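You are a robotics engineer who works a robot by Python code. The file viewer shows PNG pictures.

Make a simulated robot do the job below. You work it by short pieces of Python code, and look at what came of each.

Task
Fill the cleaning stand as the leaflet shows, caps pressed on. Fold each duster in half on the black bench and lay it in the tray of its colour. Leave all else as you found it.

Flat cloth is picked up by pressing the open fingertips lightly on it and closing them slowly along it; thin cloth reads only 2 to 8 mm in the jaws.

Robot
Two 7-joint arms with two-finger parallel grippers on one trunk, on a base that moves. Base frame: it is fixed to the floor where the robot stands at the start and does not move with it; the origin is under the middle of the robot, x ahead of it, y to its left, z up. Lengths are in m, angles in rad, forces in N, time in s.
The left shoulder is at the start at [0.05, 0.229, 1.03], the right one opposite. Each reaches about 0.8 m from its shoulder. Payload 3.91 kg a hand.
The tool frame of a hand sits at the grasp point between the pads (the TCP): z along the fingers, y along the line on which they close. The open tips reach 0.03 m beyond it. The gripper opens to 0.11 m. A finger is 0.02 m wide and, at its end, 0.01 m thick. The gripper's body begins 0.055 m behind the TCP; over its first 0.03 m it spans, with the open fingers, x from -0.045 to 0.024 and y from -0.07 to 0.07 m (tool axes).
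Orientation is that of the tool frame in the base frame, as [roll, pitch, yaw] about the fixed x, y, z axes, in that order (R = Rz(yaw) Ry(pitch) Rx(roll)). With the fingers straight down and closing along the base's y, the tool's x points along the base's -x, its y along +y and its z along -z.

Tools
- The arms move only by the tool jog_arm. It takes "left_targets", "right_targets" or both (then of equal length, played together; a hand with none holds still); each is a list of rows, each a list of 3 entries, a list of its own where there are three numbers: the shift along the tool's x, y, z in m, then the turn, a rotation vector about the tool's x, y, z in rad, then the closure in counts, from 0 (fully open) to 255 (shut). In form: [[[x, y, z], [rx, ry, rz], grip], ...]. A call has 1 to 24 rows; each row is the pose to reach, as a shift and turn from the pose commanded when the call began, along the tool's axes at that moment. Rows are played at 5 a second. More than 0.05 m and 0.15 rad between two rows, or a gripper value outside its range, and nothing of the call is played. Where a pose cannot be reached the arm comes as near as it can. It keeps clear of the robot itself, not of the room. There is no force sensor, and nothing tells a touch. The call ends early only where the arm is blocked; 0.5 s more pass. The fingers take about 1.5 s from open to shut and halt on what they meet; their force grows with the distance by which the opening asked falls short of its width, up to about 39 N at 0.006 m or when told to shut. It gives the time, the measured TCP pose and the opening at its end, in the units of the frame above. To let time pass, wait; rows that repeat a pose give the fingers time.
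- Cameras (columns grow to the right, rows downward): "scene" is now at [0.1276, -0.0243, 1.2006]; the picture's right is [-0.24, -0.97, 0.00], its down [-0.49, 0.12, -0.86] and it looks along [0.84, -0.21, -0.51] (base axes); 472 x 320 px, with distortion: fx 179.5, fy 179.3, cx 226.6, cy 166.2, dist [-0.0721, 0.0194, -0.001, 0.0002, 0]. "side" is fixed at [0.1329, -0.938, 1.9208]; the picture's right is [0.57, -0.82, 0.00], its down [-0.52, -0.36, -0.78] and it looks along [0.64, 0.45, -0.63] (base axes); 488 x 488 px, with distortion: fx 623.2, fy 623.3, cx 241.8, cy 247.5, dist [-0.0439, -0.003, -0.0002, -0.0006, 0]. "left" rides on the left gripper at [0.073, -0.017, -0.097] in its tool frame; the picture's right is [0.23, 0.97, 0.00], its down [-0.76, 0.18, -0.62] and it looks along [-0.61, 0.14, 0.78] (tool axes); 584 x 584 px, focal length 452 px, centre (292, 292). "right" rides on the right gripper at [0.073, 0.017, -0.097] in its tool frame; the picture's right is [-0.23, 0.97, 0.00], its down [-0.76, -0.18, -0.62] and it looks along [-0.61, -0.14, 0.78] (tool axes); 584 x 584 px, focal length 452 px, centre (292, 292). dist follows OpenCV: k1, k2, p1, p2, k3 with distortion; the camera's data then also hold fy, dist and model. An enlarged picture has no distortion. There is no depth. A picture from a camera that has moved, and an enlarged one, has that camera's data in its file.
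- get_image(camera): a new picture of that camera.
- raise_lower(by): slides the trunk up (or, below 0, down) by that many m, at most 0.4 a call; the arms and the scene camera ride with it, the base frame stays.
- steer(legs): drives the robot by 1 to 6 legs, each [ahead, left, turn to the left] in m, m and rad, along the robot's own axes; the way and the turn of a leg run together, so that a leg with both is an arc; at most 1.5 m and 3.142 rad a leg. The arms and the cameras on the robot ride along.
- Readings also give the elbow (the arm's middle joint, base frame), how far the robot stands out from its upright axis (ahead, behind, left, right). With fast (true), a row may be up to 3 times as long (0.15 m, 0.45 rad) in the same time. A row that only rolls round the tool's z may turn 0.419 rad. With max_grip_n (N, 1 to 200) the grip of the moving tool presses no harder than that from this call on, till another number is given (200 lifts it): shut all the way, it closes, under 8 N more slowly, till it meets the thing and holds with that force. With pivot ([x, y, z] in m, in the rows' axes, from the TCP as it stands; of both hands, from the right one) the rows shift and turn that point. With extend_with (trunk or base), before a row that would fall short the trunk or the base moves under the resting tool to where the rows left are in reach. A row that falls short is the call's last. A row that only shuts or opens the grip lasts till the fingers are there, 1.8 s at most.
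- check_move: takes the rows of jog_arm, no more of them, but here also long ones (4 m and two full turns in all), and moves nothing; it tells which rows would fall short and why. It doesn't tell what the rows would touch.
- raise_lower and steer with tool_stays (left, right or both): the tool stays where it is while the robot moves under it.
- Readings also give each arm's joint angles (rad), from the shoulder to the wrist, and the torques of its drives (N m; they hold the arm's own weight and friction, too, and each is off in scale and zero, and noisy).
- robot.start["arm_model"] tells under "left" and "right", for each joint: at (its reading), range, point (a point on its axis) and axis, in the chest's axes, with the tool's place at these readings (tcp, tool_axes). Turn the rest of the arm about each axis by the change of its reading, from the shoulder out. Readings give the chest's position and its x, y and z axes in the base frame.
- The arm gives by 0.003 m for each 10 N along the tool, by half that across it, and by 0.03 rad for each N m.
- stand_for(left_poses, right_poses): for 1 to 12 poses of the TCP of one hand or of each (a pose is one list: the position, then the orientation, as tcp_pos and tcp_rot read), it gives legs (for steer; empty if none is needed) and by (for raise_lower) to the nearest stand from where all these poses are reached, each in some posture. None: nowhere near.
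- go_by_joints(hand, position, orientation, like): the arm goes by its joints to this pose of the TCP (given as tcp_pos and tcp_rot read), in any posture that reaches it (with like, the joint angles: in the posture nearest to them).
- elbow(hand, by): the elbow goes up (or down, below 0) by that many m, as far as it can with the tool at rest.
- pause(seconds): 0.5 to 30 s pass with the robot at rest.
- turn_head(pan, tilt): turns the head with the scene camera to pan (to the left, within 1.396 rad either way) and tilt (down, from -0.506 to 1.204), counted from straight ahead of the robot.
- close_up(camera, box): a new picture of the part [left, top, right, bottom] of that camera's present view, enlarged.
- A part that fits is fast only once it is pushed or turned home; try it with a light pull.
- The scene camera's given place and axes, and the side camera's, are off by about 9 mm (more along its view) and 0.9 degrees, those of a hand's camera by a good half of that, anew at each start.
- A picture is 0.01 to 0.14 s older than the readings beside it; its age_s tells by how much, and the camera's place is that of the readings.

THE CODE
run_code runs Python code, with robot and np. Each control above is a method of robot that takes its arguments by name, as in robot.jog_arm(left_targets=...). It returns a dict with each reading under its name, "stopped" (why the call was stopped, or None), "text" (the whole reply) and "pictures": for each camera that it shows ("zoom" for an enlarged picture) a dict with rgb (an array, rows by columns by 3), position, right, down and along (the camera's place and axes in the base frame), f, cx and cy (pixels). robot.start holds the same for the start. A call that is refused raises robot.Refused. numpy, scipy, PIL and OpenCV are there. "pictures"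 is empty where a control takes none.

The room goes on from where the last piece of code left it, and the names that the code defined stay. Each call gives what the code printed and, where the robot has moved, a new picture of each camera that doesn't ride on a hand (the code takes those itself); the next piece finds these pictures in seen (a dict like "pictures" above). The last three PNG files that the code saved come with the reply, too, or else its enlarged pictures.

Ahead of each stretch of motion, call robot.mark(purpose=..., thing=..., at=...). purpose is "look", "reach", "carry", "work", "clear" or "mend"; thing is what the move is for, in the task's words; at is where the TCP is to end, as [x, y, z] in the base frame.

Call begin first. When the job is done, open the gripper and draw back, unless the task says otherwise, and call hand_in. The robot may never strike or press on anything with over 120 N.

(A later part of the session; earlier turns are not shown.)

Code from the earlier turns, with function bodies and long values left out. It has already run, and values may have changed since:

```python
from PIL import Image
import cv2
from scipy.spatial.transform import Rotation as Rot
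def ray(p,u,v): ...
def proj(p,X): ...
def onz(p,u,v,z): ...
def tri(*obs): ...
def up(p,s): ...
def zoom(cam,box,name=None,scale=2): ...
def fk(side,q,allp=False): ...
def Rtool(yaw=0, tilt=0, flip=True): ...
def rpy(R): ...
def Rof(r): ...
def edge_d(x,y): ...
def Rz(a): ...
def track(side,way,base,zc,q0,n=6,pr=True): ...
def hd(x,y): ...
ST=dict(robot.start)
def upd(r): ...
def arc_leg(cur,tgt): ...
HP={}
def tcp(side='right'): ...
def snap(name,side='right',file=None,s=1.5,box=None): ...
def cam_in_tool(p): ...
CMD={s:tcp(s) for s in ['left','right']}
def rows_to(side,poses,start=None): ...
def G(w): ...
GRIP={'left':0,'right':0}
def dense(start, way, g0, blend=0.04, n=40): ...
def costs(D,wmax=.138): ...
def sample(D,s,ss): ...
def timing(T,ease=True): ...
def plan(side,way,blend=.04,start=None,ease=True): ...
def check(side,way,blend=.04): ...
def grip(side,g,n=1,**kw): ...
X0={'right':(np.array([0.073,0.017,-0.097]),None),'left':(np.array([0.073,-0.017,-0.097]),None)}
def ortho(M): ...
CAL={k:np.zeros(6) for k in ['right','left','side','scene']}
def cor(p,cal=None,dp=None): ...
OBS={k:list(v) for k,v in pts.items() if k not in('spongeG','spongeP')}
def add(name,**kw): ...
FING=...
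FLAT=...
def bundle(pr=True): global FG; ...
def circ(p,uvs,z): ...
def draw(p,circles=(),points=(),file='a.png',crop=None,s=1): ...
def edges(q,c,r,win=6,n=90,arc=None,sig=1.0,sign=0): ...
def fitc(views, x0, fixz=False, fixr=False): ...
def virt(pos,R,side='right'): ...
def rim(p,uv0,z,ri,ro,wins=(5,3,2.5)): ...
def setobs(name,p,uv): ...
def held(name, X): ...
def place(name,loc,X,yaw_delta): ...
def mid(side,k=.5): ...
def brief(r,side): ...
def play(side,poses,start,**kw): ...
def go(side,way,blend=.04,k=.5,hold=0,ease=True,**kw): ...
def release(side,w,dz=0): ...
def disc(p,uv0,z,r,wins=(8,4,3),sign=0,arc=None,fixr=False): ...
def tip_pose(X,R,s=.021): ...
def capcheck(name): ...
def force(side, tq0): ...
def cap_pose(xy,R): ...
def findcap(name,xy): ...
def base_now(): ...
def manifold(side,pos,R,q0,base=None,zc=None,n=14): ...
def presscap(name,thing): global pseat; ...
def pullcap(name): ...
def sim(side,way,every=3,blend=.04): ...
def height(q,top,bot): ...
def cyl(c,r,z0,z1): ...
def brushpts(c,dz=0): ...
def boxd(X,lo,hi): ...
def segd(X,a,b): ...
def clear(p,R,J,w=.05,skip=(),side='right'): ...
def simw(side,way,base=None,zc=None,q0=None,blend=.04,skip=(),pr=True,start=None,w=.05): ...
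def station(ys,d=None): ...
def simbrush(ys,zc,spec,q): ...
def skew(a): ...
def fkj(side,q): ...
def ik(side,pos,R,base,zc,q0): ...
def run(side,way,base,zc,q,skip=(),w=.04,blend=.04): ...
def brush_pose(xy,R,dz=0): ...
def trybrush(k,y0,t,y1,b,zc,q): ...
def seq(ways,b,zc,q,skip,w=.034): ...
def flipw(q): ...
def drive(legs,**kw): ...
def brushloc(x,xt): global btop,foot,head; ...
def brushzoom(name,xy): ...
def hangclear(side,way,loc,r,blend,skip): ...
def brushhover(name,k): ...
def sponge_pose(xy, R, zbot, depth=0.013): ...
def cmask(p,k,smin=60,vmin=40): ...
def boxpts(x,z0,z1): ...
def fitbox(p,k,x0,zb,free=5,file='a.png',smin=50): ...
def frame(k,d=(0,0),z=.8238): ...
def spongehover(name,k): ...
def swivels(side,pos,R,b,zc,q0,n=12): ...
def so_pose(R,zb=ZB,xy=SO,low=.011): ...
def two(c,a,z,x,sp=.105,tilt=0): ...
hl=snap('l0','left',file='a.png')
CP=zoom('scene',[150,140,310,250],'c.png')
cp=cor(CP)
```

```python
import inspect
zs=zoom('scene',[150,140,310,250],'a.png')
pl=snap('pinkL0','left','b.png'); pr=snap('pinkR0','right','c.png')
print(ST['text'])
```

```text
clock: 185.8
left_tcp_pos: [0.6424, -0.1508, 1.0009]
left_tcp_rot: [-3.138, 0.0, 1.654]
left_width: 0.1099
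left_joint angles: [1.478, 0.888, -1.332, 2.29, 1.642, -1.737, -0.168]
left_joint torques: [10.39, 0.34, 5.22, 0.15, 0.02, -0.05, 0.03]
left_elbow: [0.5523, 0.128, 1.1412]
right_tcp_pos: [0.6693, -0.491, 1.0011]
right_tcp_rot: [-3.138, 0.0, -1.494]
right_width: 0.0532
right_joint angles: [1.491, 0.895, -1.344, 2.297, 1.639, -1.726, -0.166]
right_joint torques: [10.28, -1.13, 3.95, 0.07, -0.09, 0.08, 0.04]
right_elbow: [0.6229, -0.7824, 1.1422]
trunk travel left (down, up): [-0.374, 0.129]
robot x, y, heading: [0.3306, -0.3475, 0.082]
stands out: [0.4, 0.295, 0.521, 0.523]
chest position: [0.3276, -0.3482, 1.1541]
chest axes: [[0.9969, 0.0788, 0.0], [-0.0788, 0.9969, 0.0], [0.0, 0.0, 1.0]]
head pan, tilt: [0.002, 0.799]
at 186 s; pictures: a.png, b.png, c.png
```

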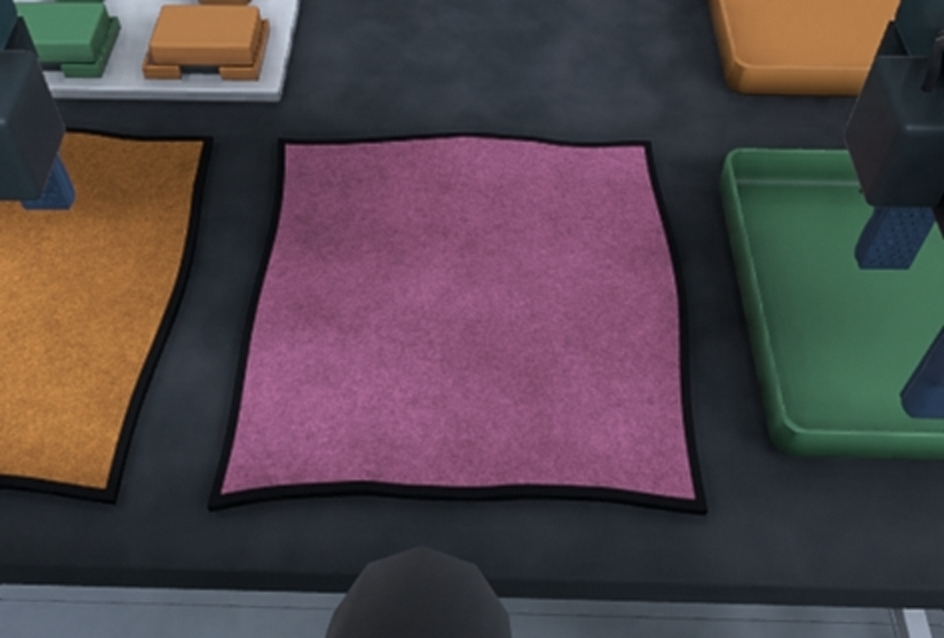

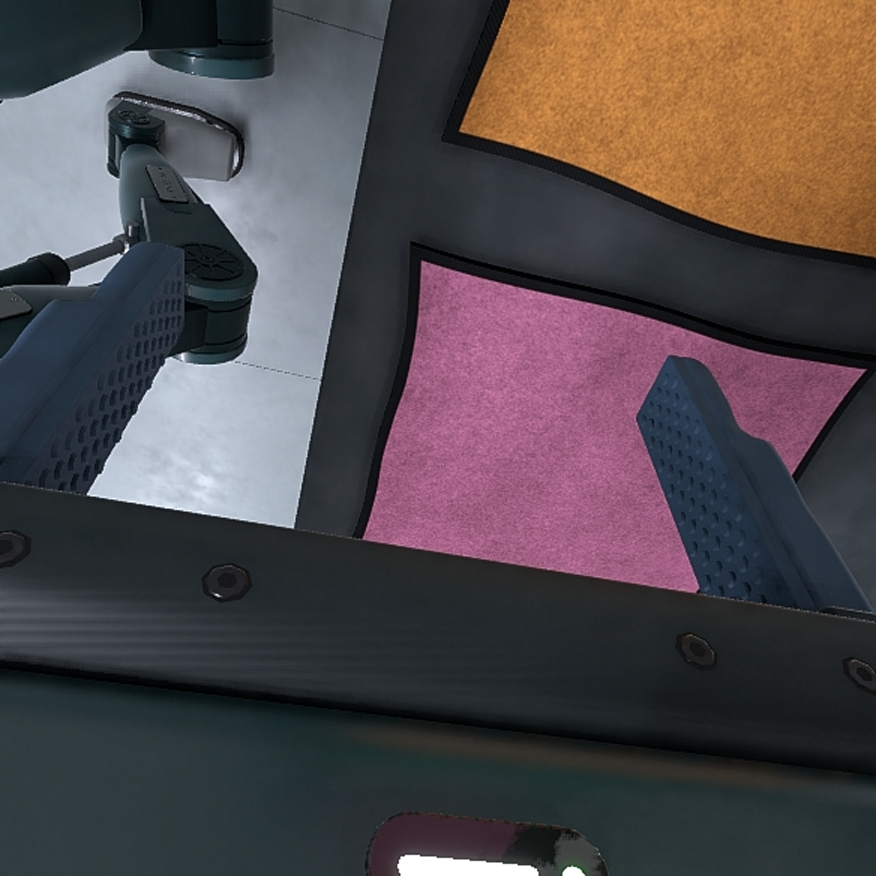

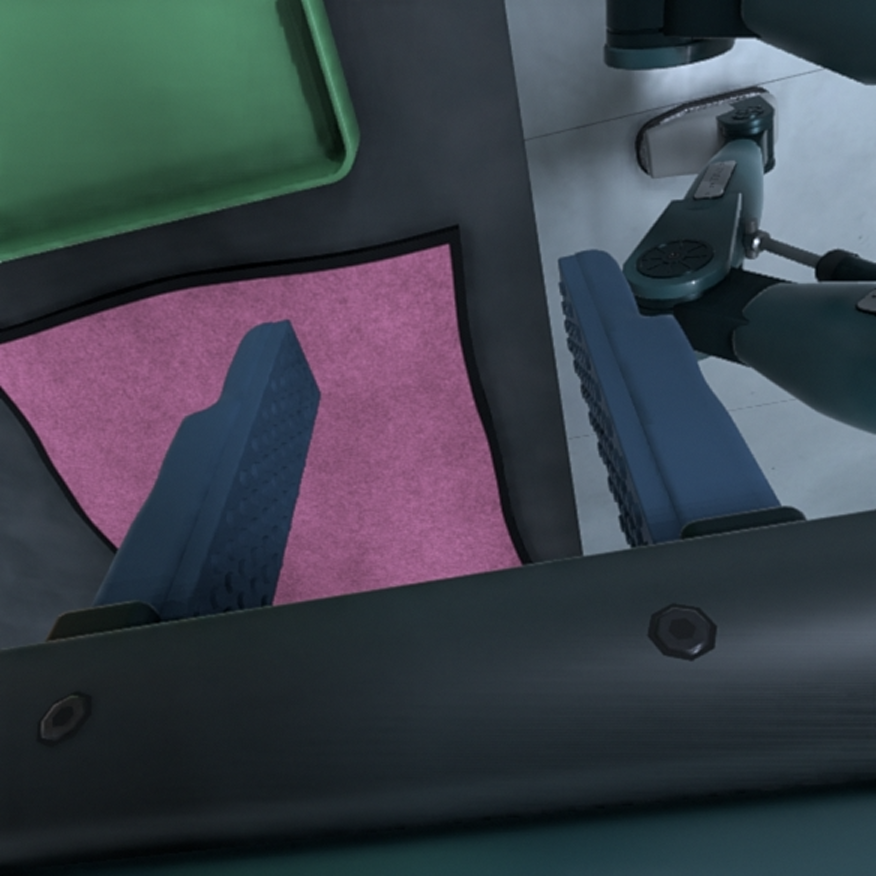

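```python
def outline(p,k,z=0.804,smin=60,vmin=40):
    m=cmask(p,k,smin,vmin); m=cv2.morphologyEx(m,cv2.MORPH_CLOSE,np.ones((5,5),np.uint8))
    cs,_=cv2.findContours(m,cv2.RETR_EXTERNAL,cv2.CHAIN_APPROX_NONE); c=max(cs,key=cv2.contourArea)[:,0,:]
    q=cor(p); return np.array([onz(q,u,v,z) for u,v in c[::2]])
def topview(p,x0,x1,y0,y1,z=0.804,res=0.0005):
    q=cor(p); xs=np.arange(x1,x0,-res); ys=np.arange(y1,y0,-res)
    X,Y=np.meshgrid(xs,ys,indexing='ij'); uv=proj(q,np.c_[X.ravel(),Y.ravel(),np.full(X.size,z)]).astype(np.float32)
    im=cv2.remap(q['rgb'],uv[:,0].reshape(X.shape),uv[:,1].reshape(X.shape),cv2.INTER_LINEAR)
    return im
def gridon(im,x0,x1,y0,y1,res=0.0005,st=0.05):
    im=im.copy()
    for x in np.arange(np.ceil(x0/st)*st,x1,st):
        r=int(round((x1-x)/res)); cv2.line(im,(0,r),(im.shape[1],r),(255,255,255),1); cv2.putText(im,'%.2f'%x,(2,r-3),0,.45,(255,255,0),1)
    for y in np.arange(np.ceil(y0/st)*st,y1,st):
        c=int(round((y1-y)/res)); cv2.line(im,(c,0),(c,im.shape[0]),(255,255,255),1); cv2.putText(im,'%.2f'%y,(c+2,14),0,.45,(255,255,0),1)
    return im
bx=(0.6,0.96,-0.5,-0.14)
ims=[]
for p in (zs,pl,pr):
    im=topview(p,*bx); im=(255*(im/255.)**.6).astype(np.uint8); ims.append(cv2.addWeighted(im,.75,gridon(im,*bx),.25,0))
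for im,n in zip(ims,'abc'): Image.fromarray(im).save(n+'.png')
```

```text
at 186 s; pictures: a.png, b.png, c.png
```

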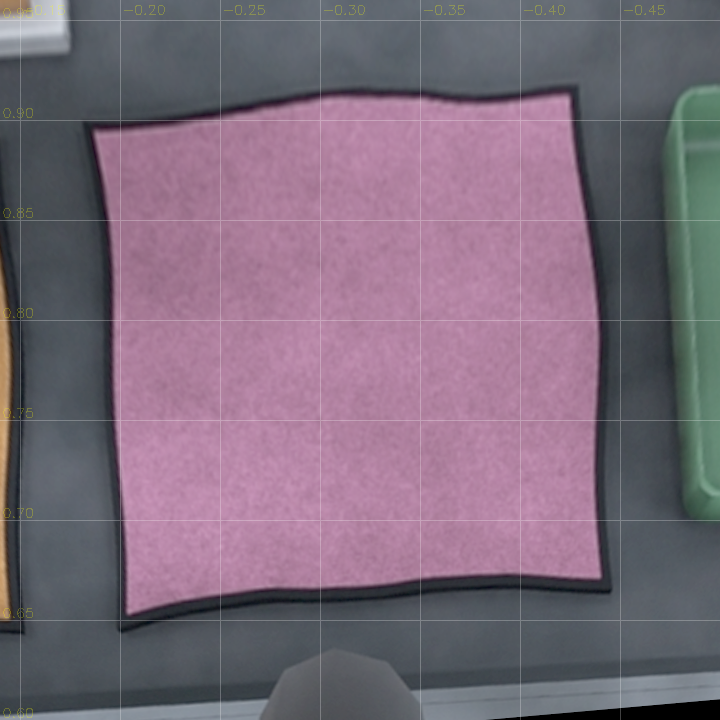

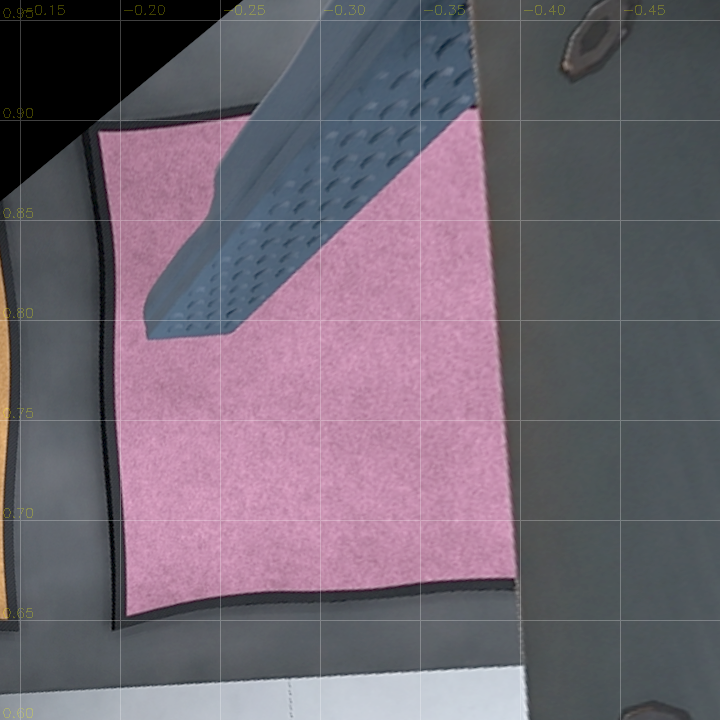

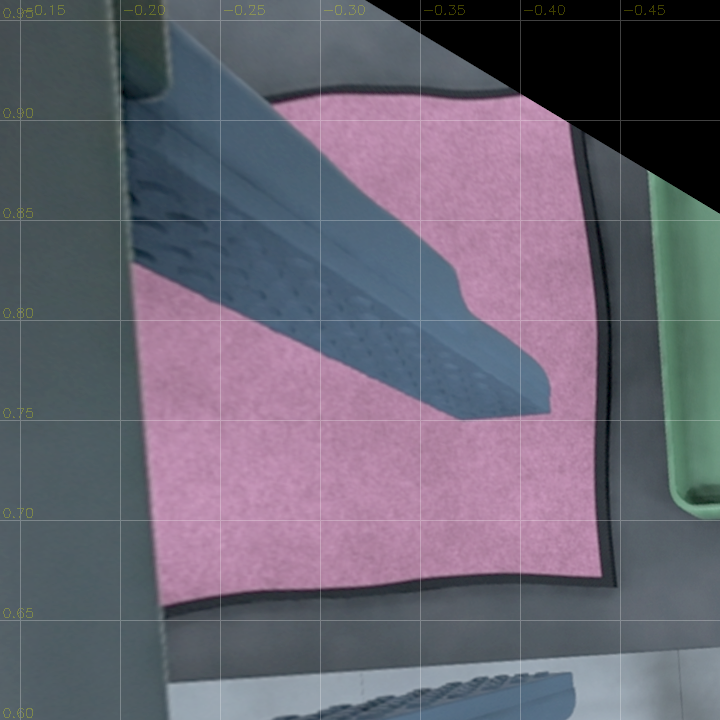

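```python
p1=snap('z1','right','a.png',s=1.5,box=[200,120,400,320])
p2=snap('z2','left','b.png',s=1.5,box=[230,130,430,330])
o=outline(pl,'P'); 
import matplotlib; matplotlib.use('Agg'); import matplotlib.pyplot as plt
fig,ax=plt.subplots(2,1,figsize=(10,8))
o2=outline(zs,'P'); o3=outline(pr,'P')
for oo in (o,o2,o3):
    m=(oo[:,0]<0.69); ax[0].plot(oo[m,1],oo[m,0],'.',ms=2)
    m=(oo[:,1]>-0.215); ax[1].plot(oo[m,0],oo[m,1],'.',ms=2)
ax[0].grid(); ax[1].grid(); fig.savefig('c.png')
```

```text
Traceback (most recent call last):
  File "code103", line 4, in <module>
    import matplotlib; matplotlib.use('Agg'); import matplotlib.pyplot as plt
    ^^^^^^^^^^^^^^^^^
ModuleNotFoundError: No module named 'matplotlib'
at 186 s; pictures: a.png, b.png
```

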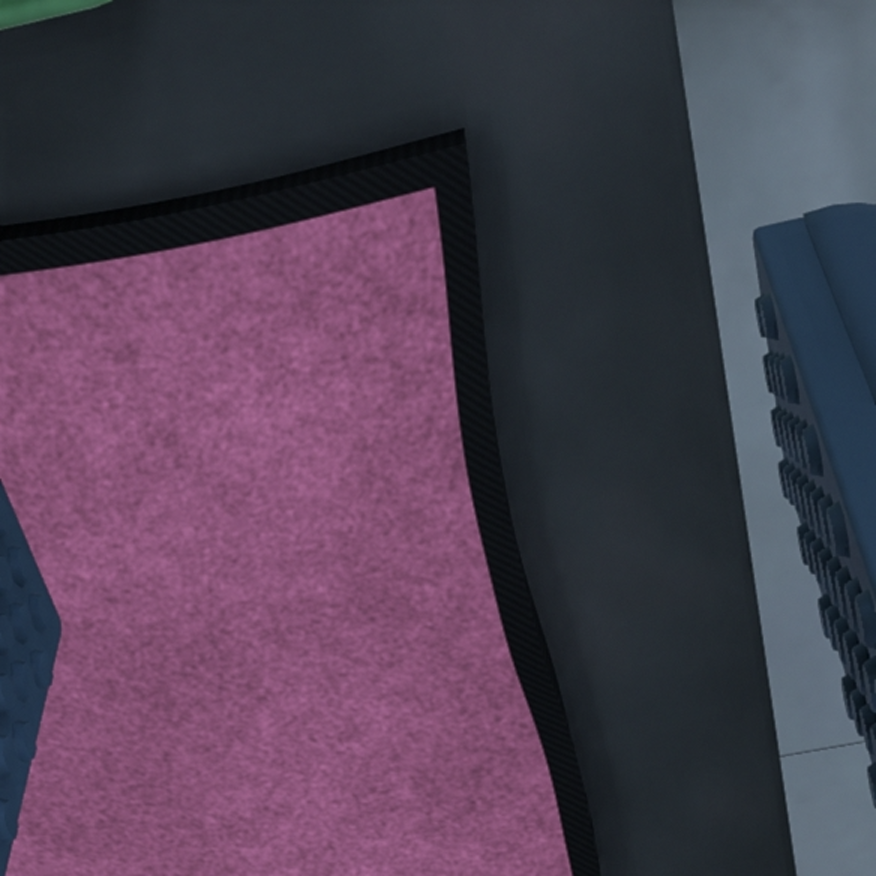

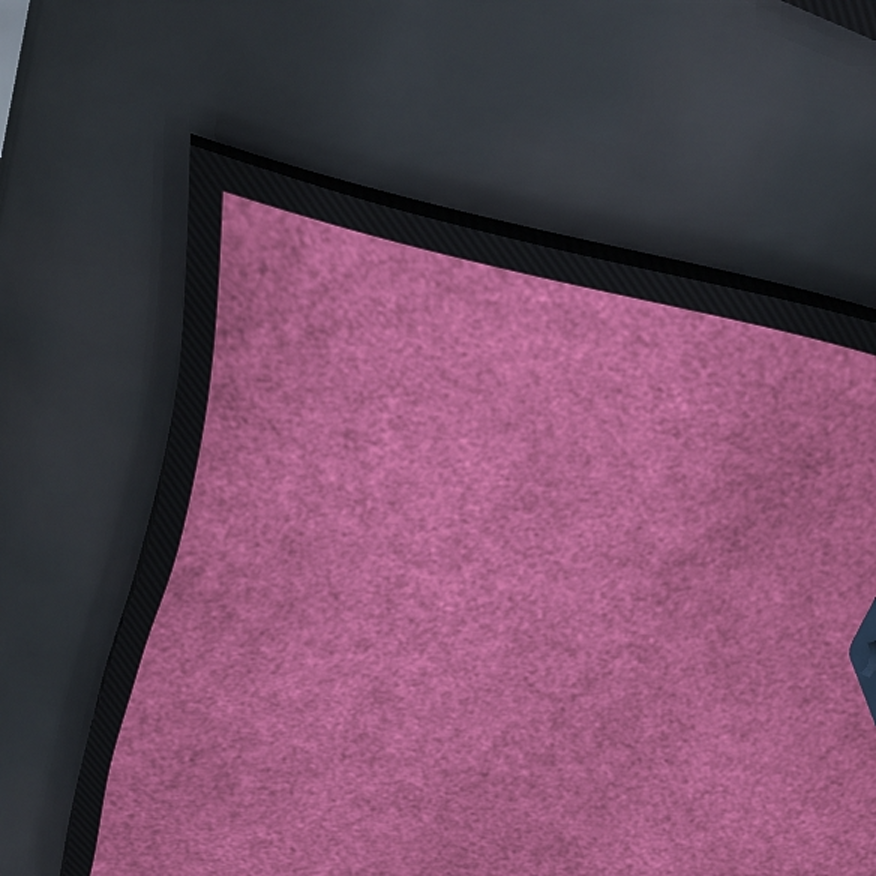

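```python
SIDES=('left','right')
def plan2(ways,blend=.04,starts=None,ease=True):
    Ds=[dense(starts[s],ways[s],GRIP[s],blend) for s in SIDES]
    assert len(Ds[0])==len(Ds[1])
    c=np.maximum(costs(Ds[0]),costs(Ds[1])); s=np.r_[0,np.cumsum(c)]; tt=timing(s[-1],ease)
    return {sd:sample(D,s,tt) for sd,D in zip(SIDES,Ds)}
def play2(poses,starts,**kw):
    N=len(poses['left']); k=int(np.ceil(N/24)); n=int(np.ceil(N/k)); starts=dict(starts)
    for i in range(0,N,n):
        ch={s:poses[s][i:i+n] for s in SIDES}
        r=upd(robot.jog_arm(**{s+'_targets':rows_to(s,ch[s],starts[s]) for s in SIDES},**kw))
        for s in SIDES: starts[s]=ch[s][-1][:2]; CMD[s]=starts[s]; GRIP[s]=ch[s][-1][2]
        if r['stopped'] or 'short' in r['text']: break
    for s in SIDES:
        brief(r,s); p,R=tcp(s); print('  err',(p-starts[s][0]).round(4),Rot.from_matrix(R@starts[s][1].T).as_rotvec().round(4),'tq',r[s+'_joint torques'])
    if r['stopped'] or 'short' in r['text']: raise RuntimeError(r['text'])
    return r
def go2(ways,blend=.04,k=.5,hold=0,ease=True,dry=False,**kw):
    starts={s:(mid(s,k) if k else CMD[s]) for s in SIDES}
    poses=plan2(ways,blend,starts,ease)
    for s in SIDES: poses[s]+=[poses[s][-1]]*hold
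    if dry:
        print(len(poses['left']),'rows'); idx=np.unique(np.linspace(0,len(poses['left'])-1,min(24,len(poses['left']))).round().astype(int))
        print(robot.check_move(**{s+'_targets':rows_to(s,[poses[s][i] for i in idx],starts[s]) for s in SIDES})['text']); return poses
    return play2(poses,starts,**kw)
def RH(side,a,tilt=0): return Rz(a)@Rot.from_euler('y',-tilt).as_matrix()@Rtool((1 if side=='left' else -1)*np.pi/2,0)
a=0.075; ex=np.array([np.cos(a),np.sin(a),0]); ey=np.array([-np.sin(a),np.cos(a),0]); ez=np.array([0,0,1.])
NE={'left':np.array([0.653,-0.222,0]),'right':np.array([0.668,-0.4225,0])}   # near edge under each hand
W0=0.044; ZP=0.8312
ways={}
for s in SIDES:
    c=NE[s]+0.028*ex
    ways[s]=[(c+ez*0.875,RH(s,a),G(W0),None),(c+ez*0.842,RH(s,a),None,0.02),(c+ez*ZP,RH(s,a),None,0.005)]
_=go2(ways,blend=.02,dry=True)
robot.mark(purpose='reach',thing='pink duster',at=ways['right'][-1][0].tolist())
TQ0={s:np.array(ST[s+'_joint torques']) for s in SIDES}
r=go2(ways,blend=.02,max_grip_n=200)
snap('pL1','left','b.png'); snap('pR1','right','c.png'); zs=zoom('scene',[150,140,310,250],'a.png')
```

```text
8 rows
every row is in reach
left t 187.7 pos [0.6813, -0.2211, 0.833] w 0.0439 q [1.194, 0.609, -1.599, 2.0, 1.185, -1.482, -0.159] elbow [0.5954, 0.066, 1.0562] chest z 1.1554 stopped None
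  err [ 0.0004 -0.0012  0.0018] [-0.0018 -0.0027  0.0022] tq [8.8, 0.85, 3.6, 1.28, -0.06, 0.3, 0.03]
right t 187.7 pos [0.6975, -0.4207, 0.8331] w 0.0437 q [1.206, 0.618, -1.613, 2.005, 1.19, -1.473, -0.152] elbow [0.6542, -0.7144, 1.0622] chest z 1.1554 stopped None
  err [ 0.0016 -0.0003  0.0019] [-0.0037 -0.0039 -0.0012] tq [9.15, -1.94, 2.45, 1.56, -0.25, 0.58, 0.09]
at 188 s; pictures: scene, side, b.png, c.png, a.png
```

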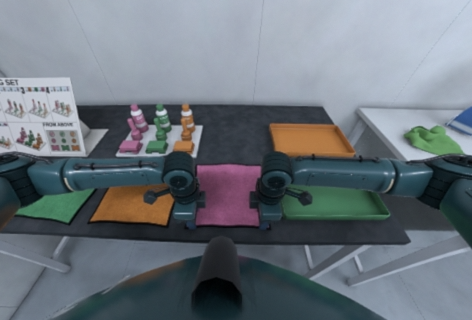

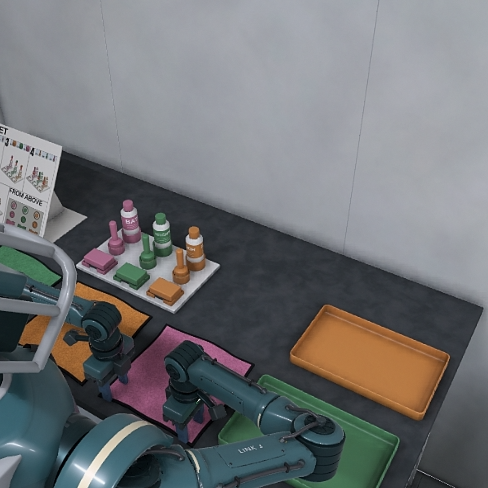

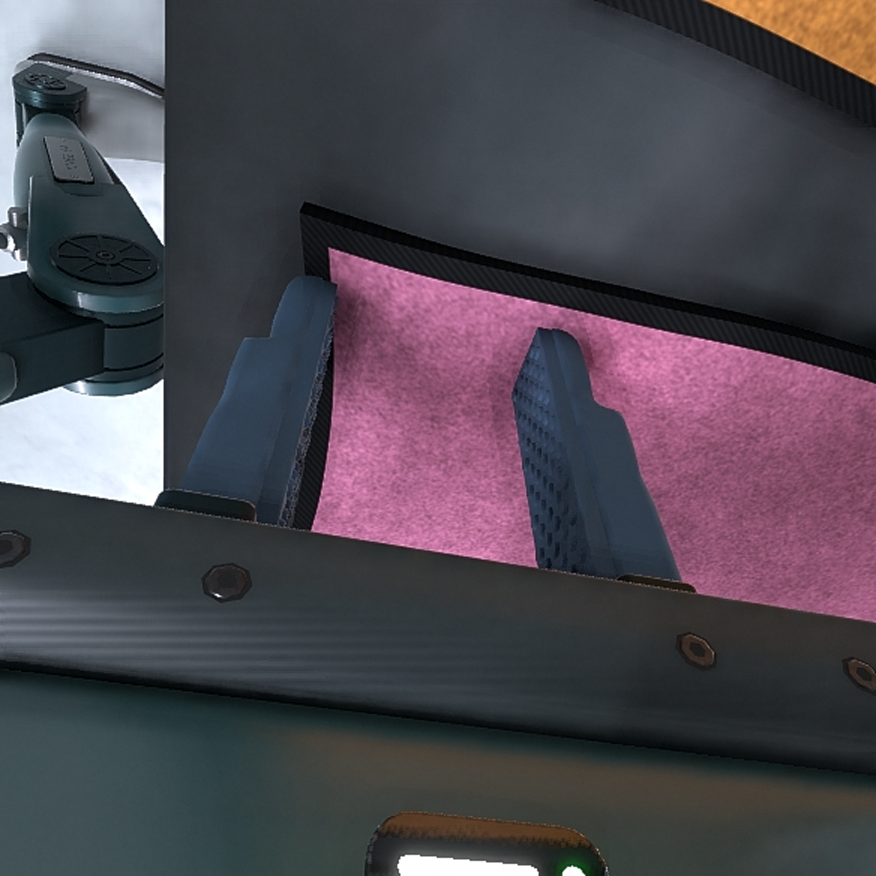

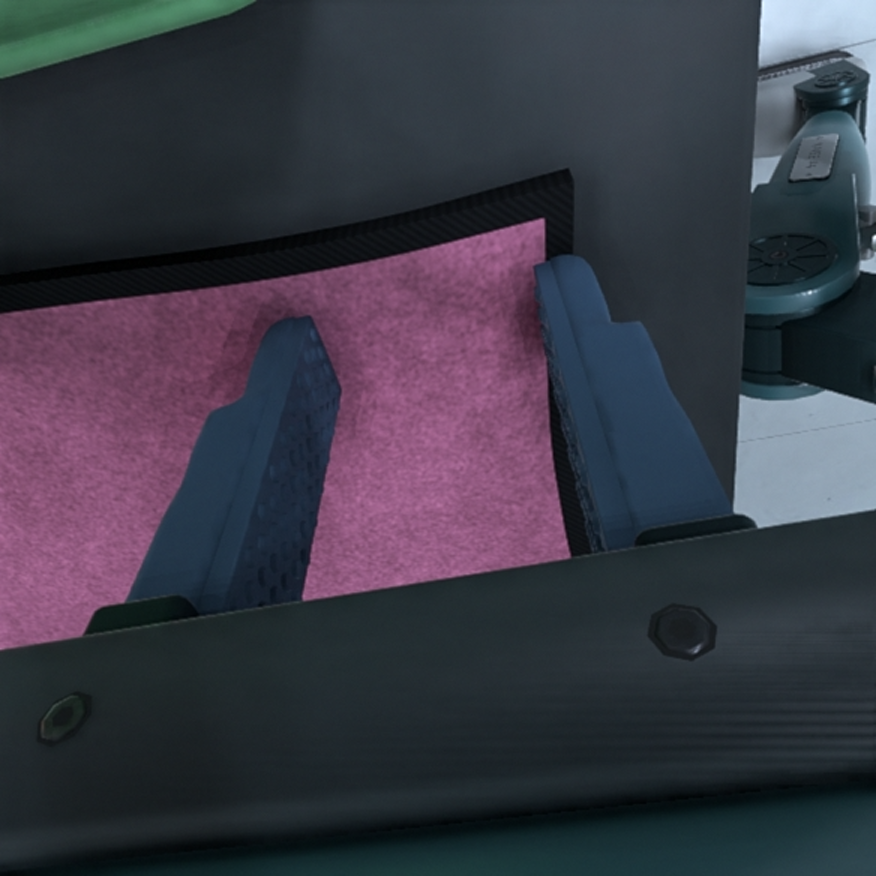

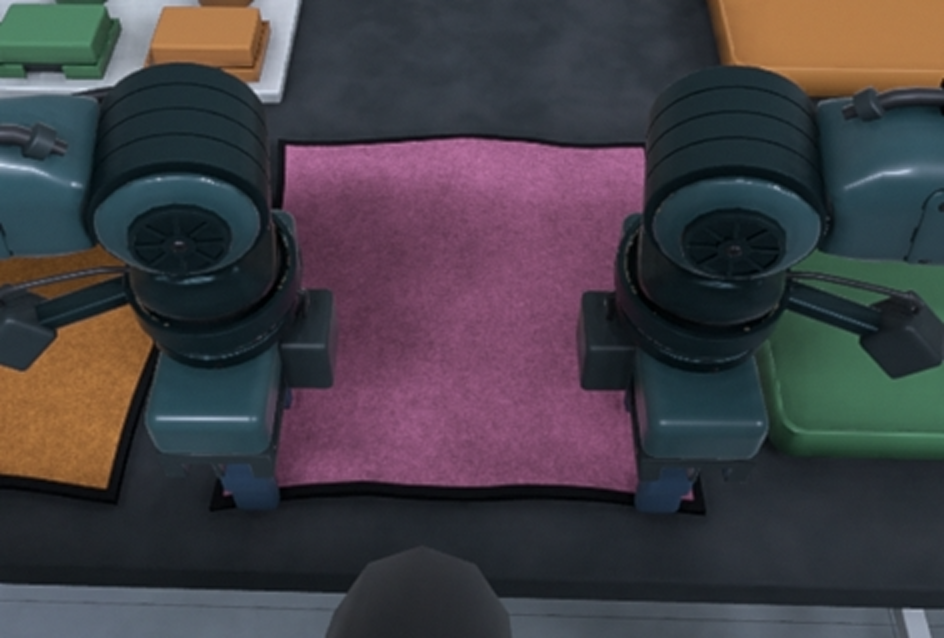

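```python
r=upd(robot.get_image(camera='left')) 
print(r['text'][:1500])
for s in SIDES: print(s,tcp(s)[0]-CMD[s][0],ST[s+'_joint torques'])
```

```text
taken
left [ 0.0004 -0.0012  0.0018] [8.8, 0.85, 3.6, 1.28, -0.06, 0.3, 0.03]
right [ 0.0016 -0.0003  0.0019] [9.15, -1.94, 2.45, 1.56, -0.25, 0.58, 0.09]
at 188 s; pictures: none, as the robot has not moved
```

```python
def pinch(w0,shift,dz=-0.001,n=8,extra=2):
    starts={s:CMD[s] for s in SIDES}; poses={}
    for s in SIDES:
        p,R=starts[s]; poses[s]=[]
        for i in range(1,n+1):
            t=i/n; poses[s].append((p+np.array(shift)*min(1,t*w0/(w0-0.005))+ez*dz,R,G(w0*(1-t))))
        poses[s]+=[poses[s][-1]]*extra
    return play2(poses,starts)
robot.mark(purpose='work',thing='pink duster',at=(CMD['right'][0]+0.0195*ex).tolist())
r=pinch(W0,0.0195*ex,extra=1)
snap('pL2','left','b.png'); snap('pR2','right','c.png'); zs=zoom('scene',[150,140,310,250],'a.png')
```

```text
left t 189.9 pos [0.6968, -0.2202, 0.8339] w 0.004 q [1.204, 0.588, -1.588, 1.932, 1.213, -1.482, -0.213] elbow [0.5972, 0.0603, 1.0574] chest z 1.1555 stopped None
  err [-0.0036 -0.0018  0.0037] [ 0.0046  0.0059 -0.0028] tq [11.48, 1.34, 4.87, -0.11, -1.11, 0.49, 0.01]
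right t 189.9 pos [0.7112, -0.4181, 0.8328] w 0.0041 q [1.213, 0.606, -1.599, 1.941, 1.222, -1.464, -0.213] elbow [0.6581, -0.7121, 1.0612] chest z 1.1555 stopped None
  err [-0.0042  0.0008  0.0026] [0.0023 0.0088 0.0038] tq [11.35, -0.35, 3.54, -0.55, -1.78, 0.61, 0.03]
at 191 s; pictures: scene, side, b.png, c.png, a.png
```

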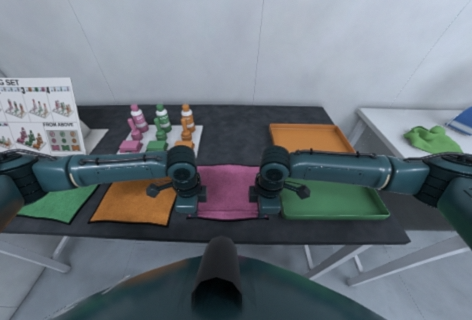

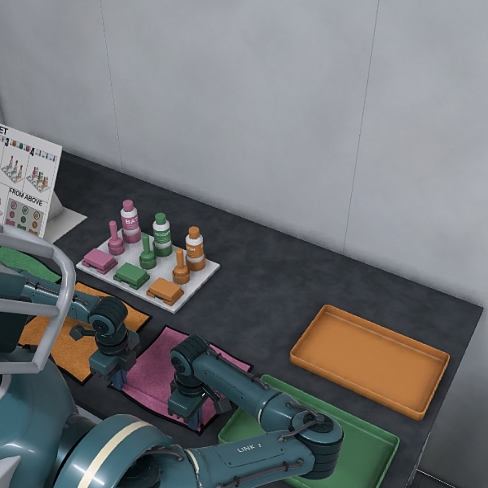

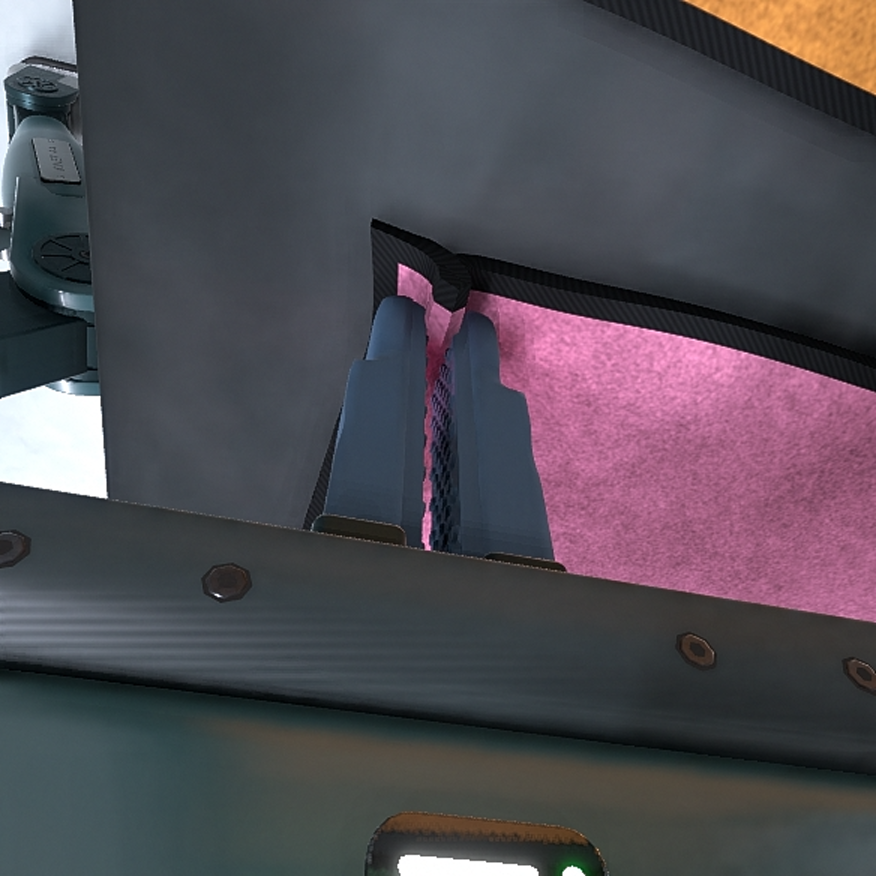

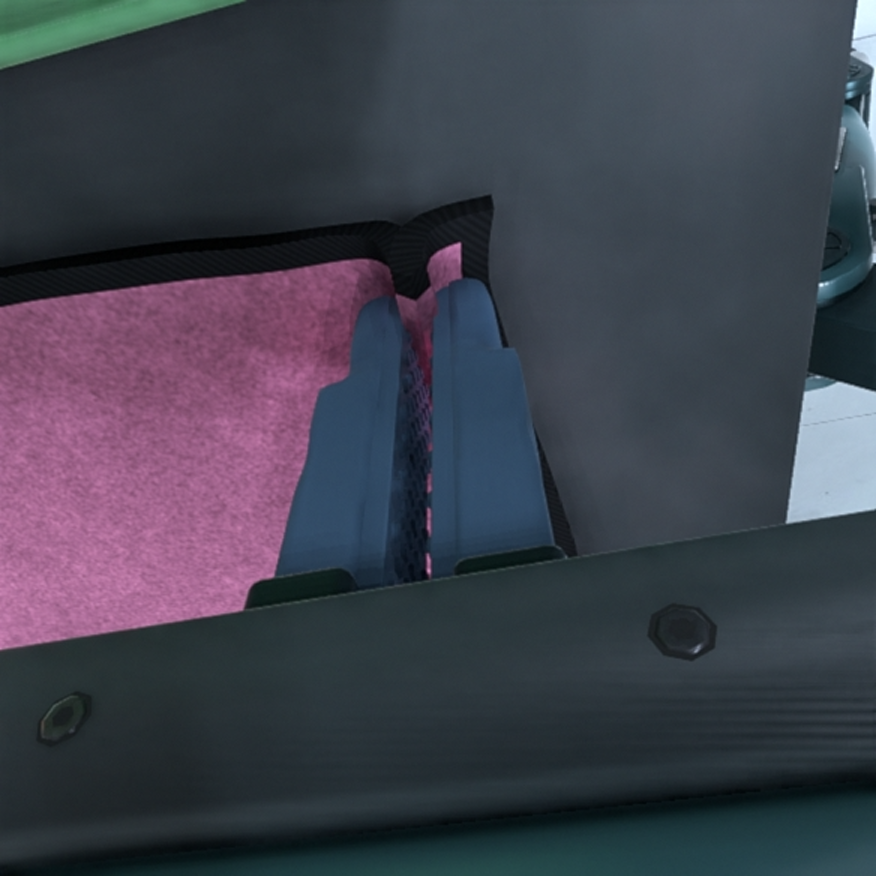

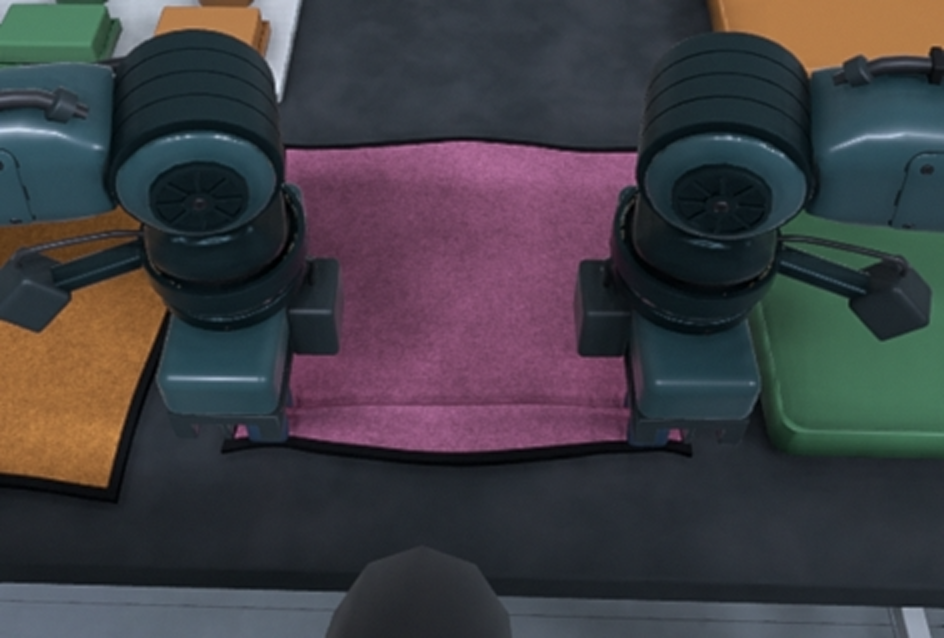

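```python
P0={s:tcp(s)[0].copy() for s in SIDES}
for s in SIDES: P0[s][2]=0.833
def arcway(s,P,a,T,H,th1,n=6,th0=0,step=0.022,hend=0.008):
    e=np.array([np.cos(a),np.sin(a),0]); w=[]
    for th in np.linspace(th0,th1,n+1)[1:]:
        w.append((P+e*T/2*(1-np.cos(th))+ez*(H*np.sin(th)+hend*th/np.pi),RH(s,a),None,step))
    return w
ways={s:arcway(s,P0[s],a,0.147,0.062,np.radians(152),n=7) for s in SIDES}
robot.mark(purpose='work',thing='pink duster',at=ways['right'][-1][0].tolist())
r=go2(ways,blend=.02,k=0)
snap('pL3','left','b.png'); snap('pR3','right','c.png'); zs=zoom('scene',[150,140,310,250],'a.png')
```

```text
left t 192.9 pos [0.8347, -0.2096, 0.8677] w 0.004 q [1.326, 0.408, -1.508, 1.391, 1.353, -1.499, -0.592] elbow [0.6352, 0.0119, 1.0842] chest z 1.1542 stopped None
  err [-0.0001  0.0002 -0.0012] [ 0.0041 -0.0013 -0.0008] tq [15.5, 0.05, 5.9, 1.31, -0.1, 0.0, 0.04]
right t 192.9 pos [0.8502, -0.4069, 0.8676] w 0.0041 q [1.314, 0.426, -1.492, 1.403, 1.349, -1.503, -0.595] elbow [0.6881, -0.6571, 1.0821] chest z 1.1542 stopped None
  err [ 0.001   0.0008 -0.0013] [0.0018 0.0027 0.0038] tq [15.1, -0.99, 4.68, 1.78, -0.2, 0.13, 0.11]
at 193 s; pictures: scene, side, b.png, c.png, a.png
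```

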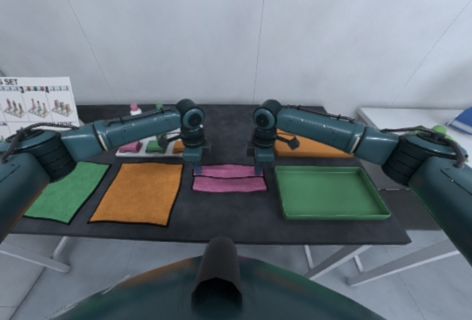

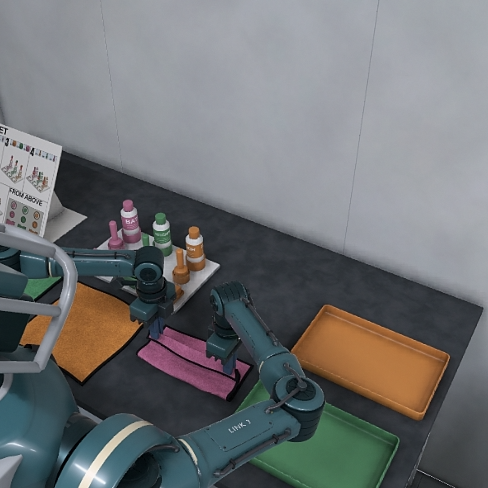

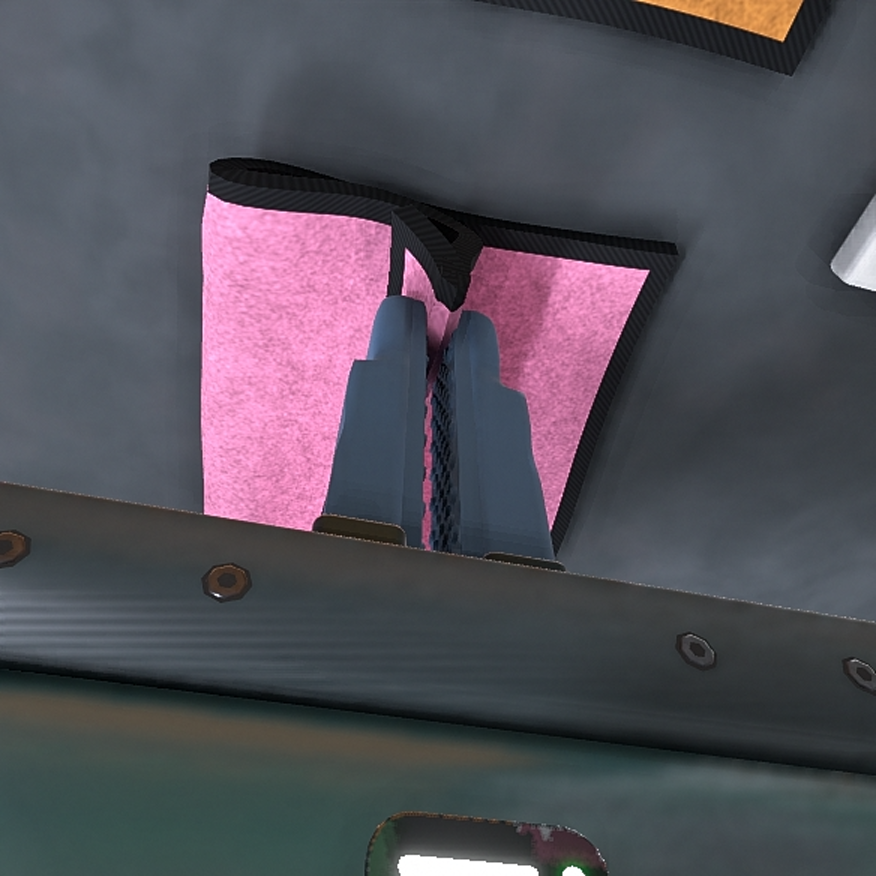

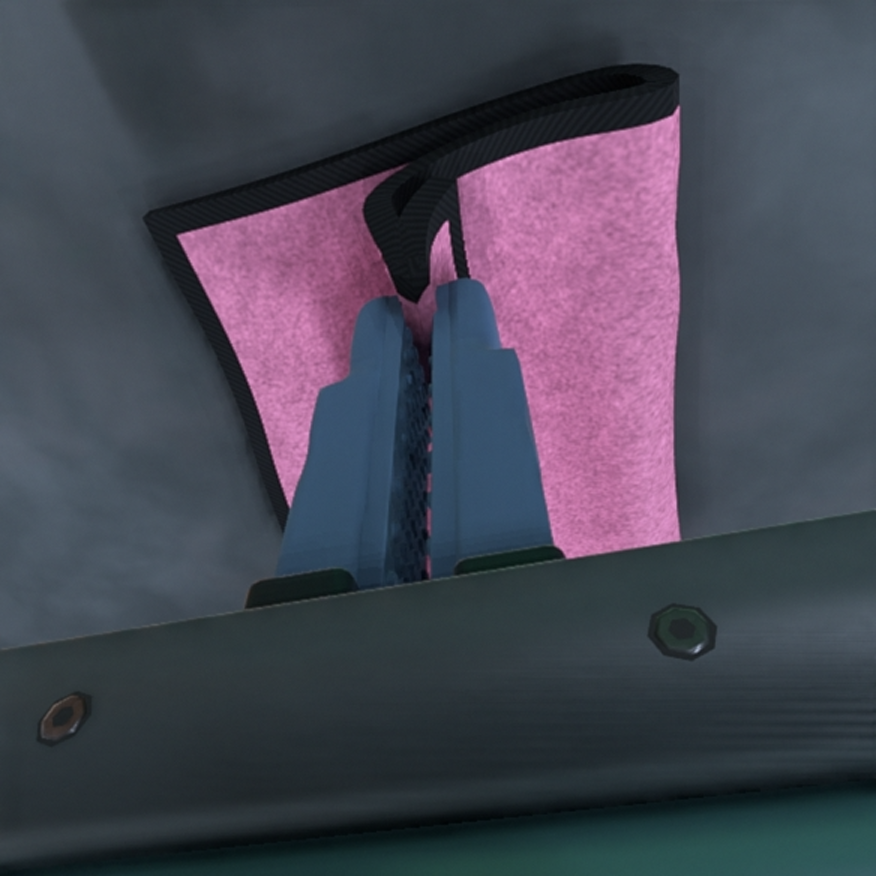

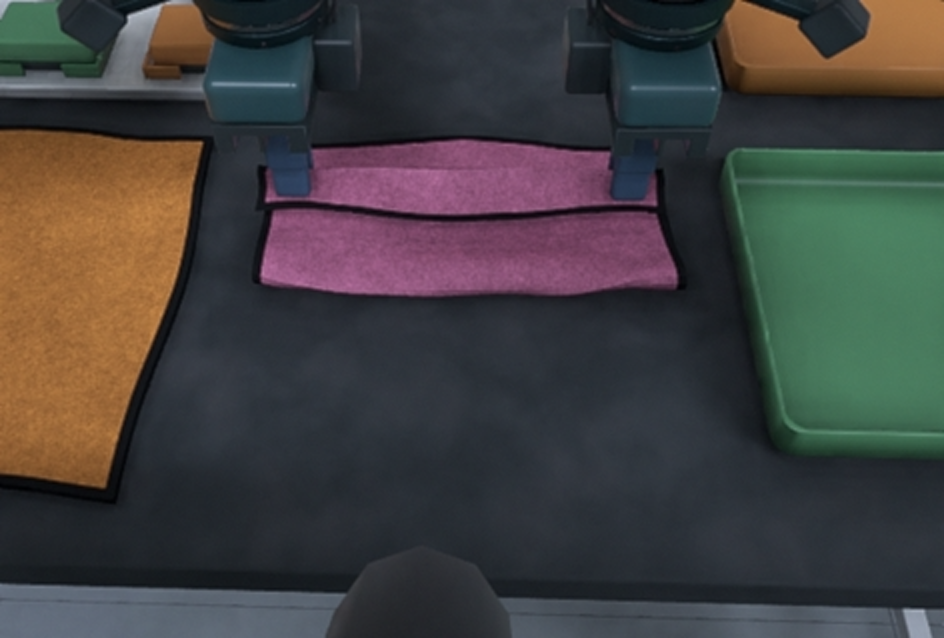

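```python
def sideview(p,P,a,u0,u1,z0=0.79,z1=0.90,res=0.00025):
    # picture mapped on the vertical plane through P along heading a; u counted from P
    q=cor(p); e=np.array([np.cos(a),np.sin(a),0]); us=np.arange(u0,u1,res); zs_=np.arange(z1,z0,-res)
    Z,U=np.meshgrid(zs_,us,indexing='ij'); X=np.r_[P[:2],0]+U.reshape(-1,1)*e+Z.reshape(-1,1)*ez
    uv=proj(q,X).astype(np.float32)
    im=cv2.remap(q['rgb'],uv[:,0].reshape(Z.shape),uv[:,1].reshape(Z.shape),cv2.INTER_LINEAR)
    im=(255*(im/255.)**.5).astype(np.uint8); g=im.copy()
    for u in np.arange(np.ceil(u0/.02)*.02,u1,.02):
        c=int(round((u-u0)/res)); cv2.line(g,(c,0),(c,g.shape[0]),(255,255,255),1); cv2.putText(g,'%.2f'%u,(c+2,14),0,.45,(255,255,0),1)
    for z in np.arange(0.8,z1,.02):
        r_=int(round((z1-z)/res)); cv2.line(g,(0,r_),(g.shape[1],r_),(255,255,255),1); cv2.putText(g,'%.2f'%z,(2,r_-3),0,.45,(255,255,0),1)
    return cv2.addWeighted(im,.6,g,.4,0)
def tv(p,bx,name,z=0.804,gamma=.6):
    im=topview(p,*bx,z=z); im=(255*(im/255.)**gamma).astype(np.uint8); im=cv2.addWeighted(im,.75,gridon(im,*bx),.25,0)
    if name: Image.fromarray(im).save(name)
    return im
bx=(0.72,0.96,-0.5,-0.14)
im=np.vstack([tv(zs,bx,None),tv(HP['pL3'],bx,None),tv(HP['pR3'],bx,None)]); Image.fromarray(im).save('a.png')
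sv=[sideview(HP['pL3'],tcp('left')[0]+0.0215*ey,a,-0.1,0.1),sideview(HP['pR3'],tcp('right')[0]-0.0235*ey,a,-0.1,0.1)]
Image.fromarray(np.vstack(sv)).save('b.png')
z2=zoom('side',[125,300,265,420],'c.png')
```

```text
at 193 s; pictures: a.png, b.png, c.png
```

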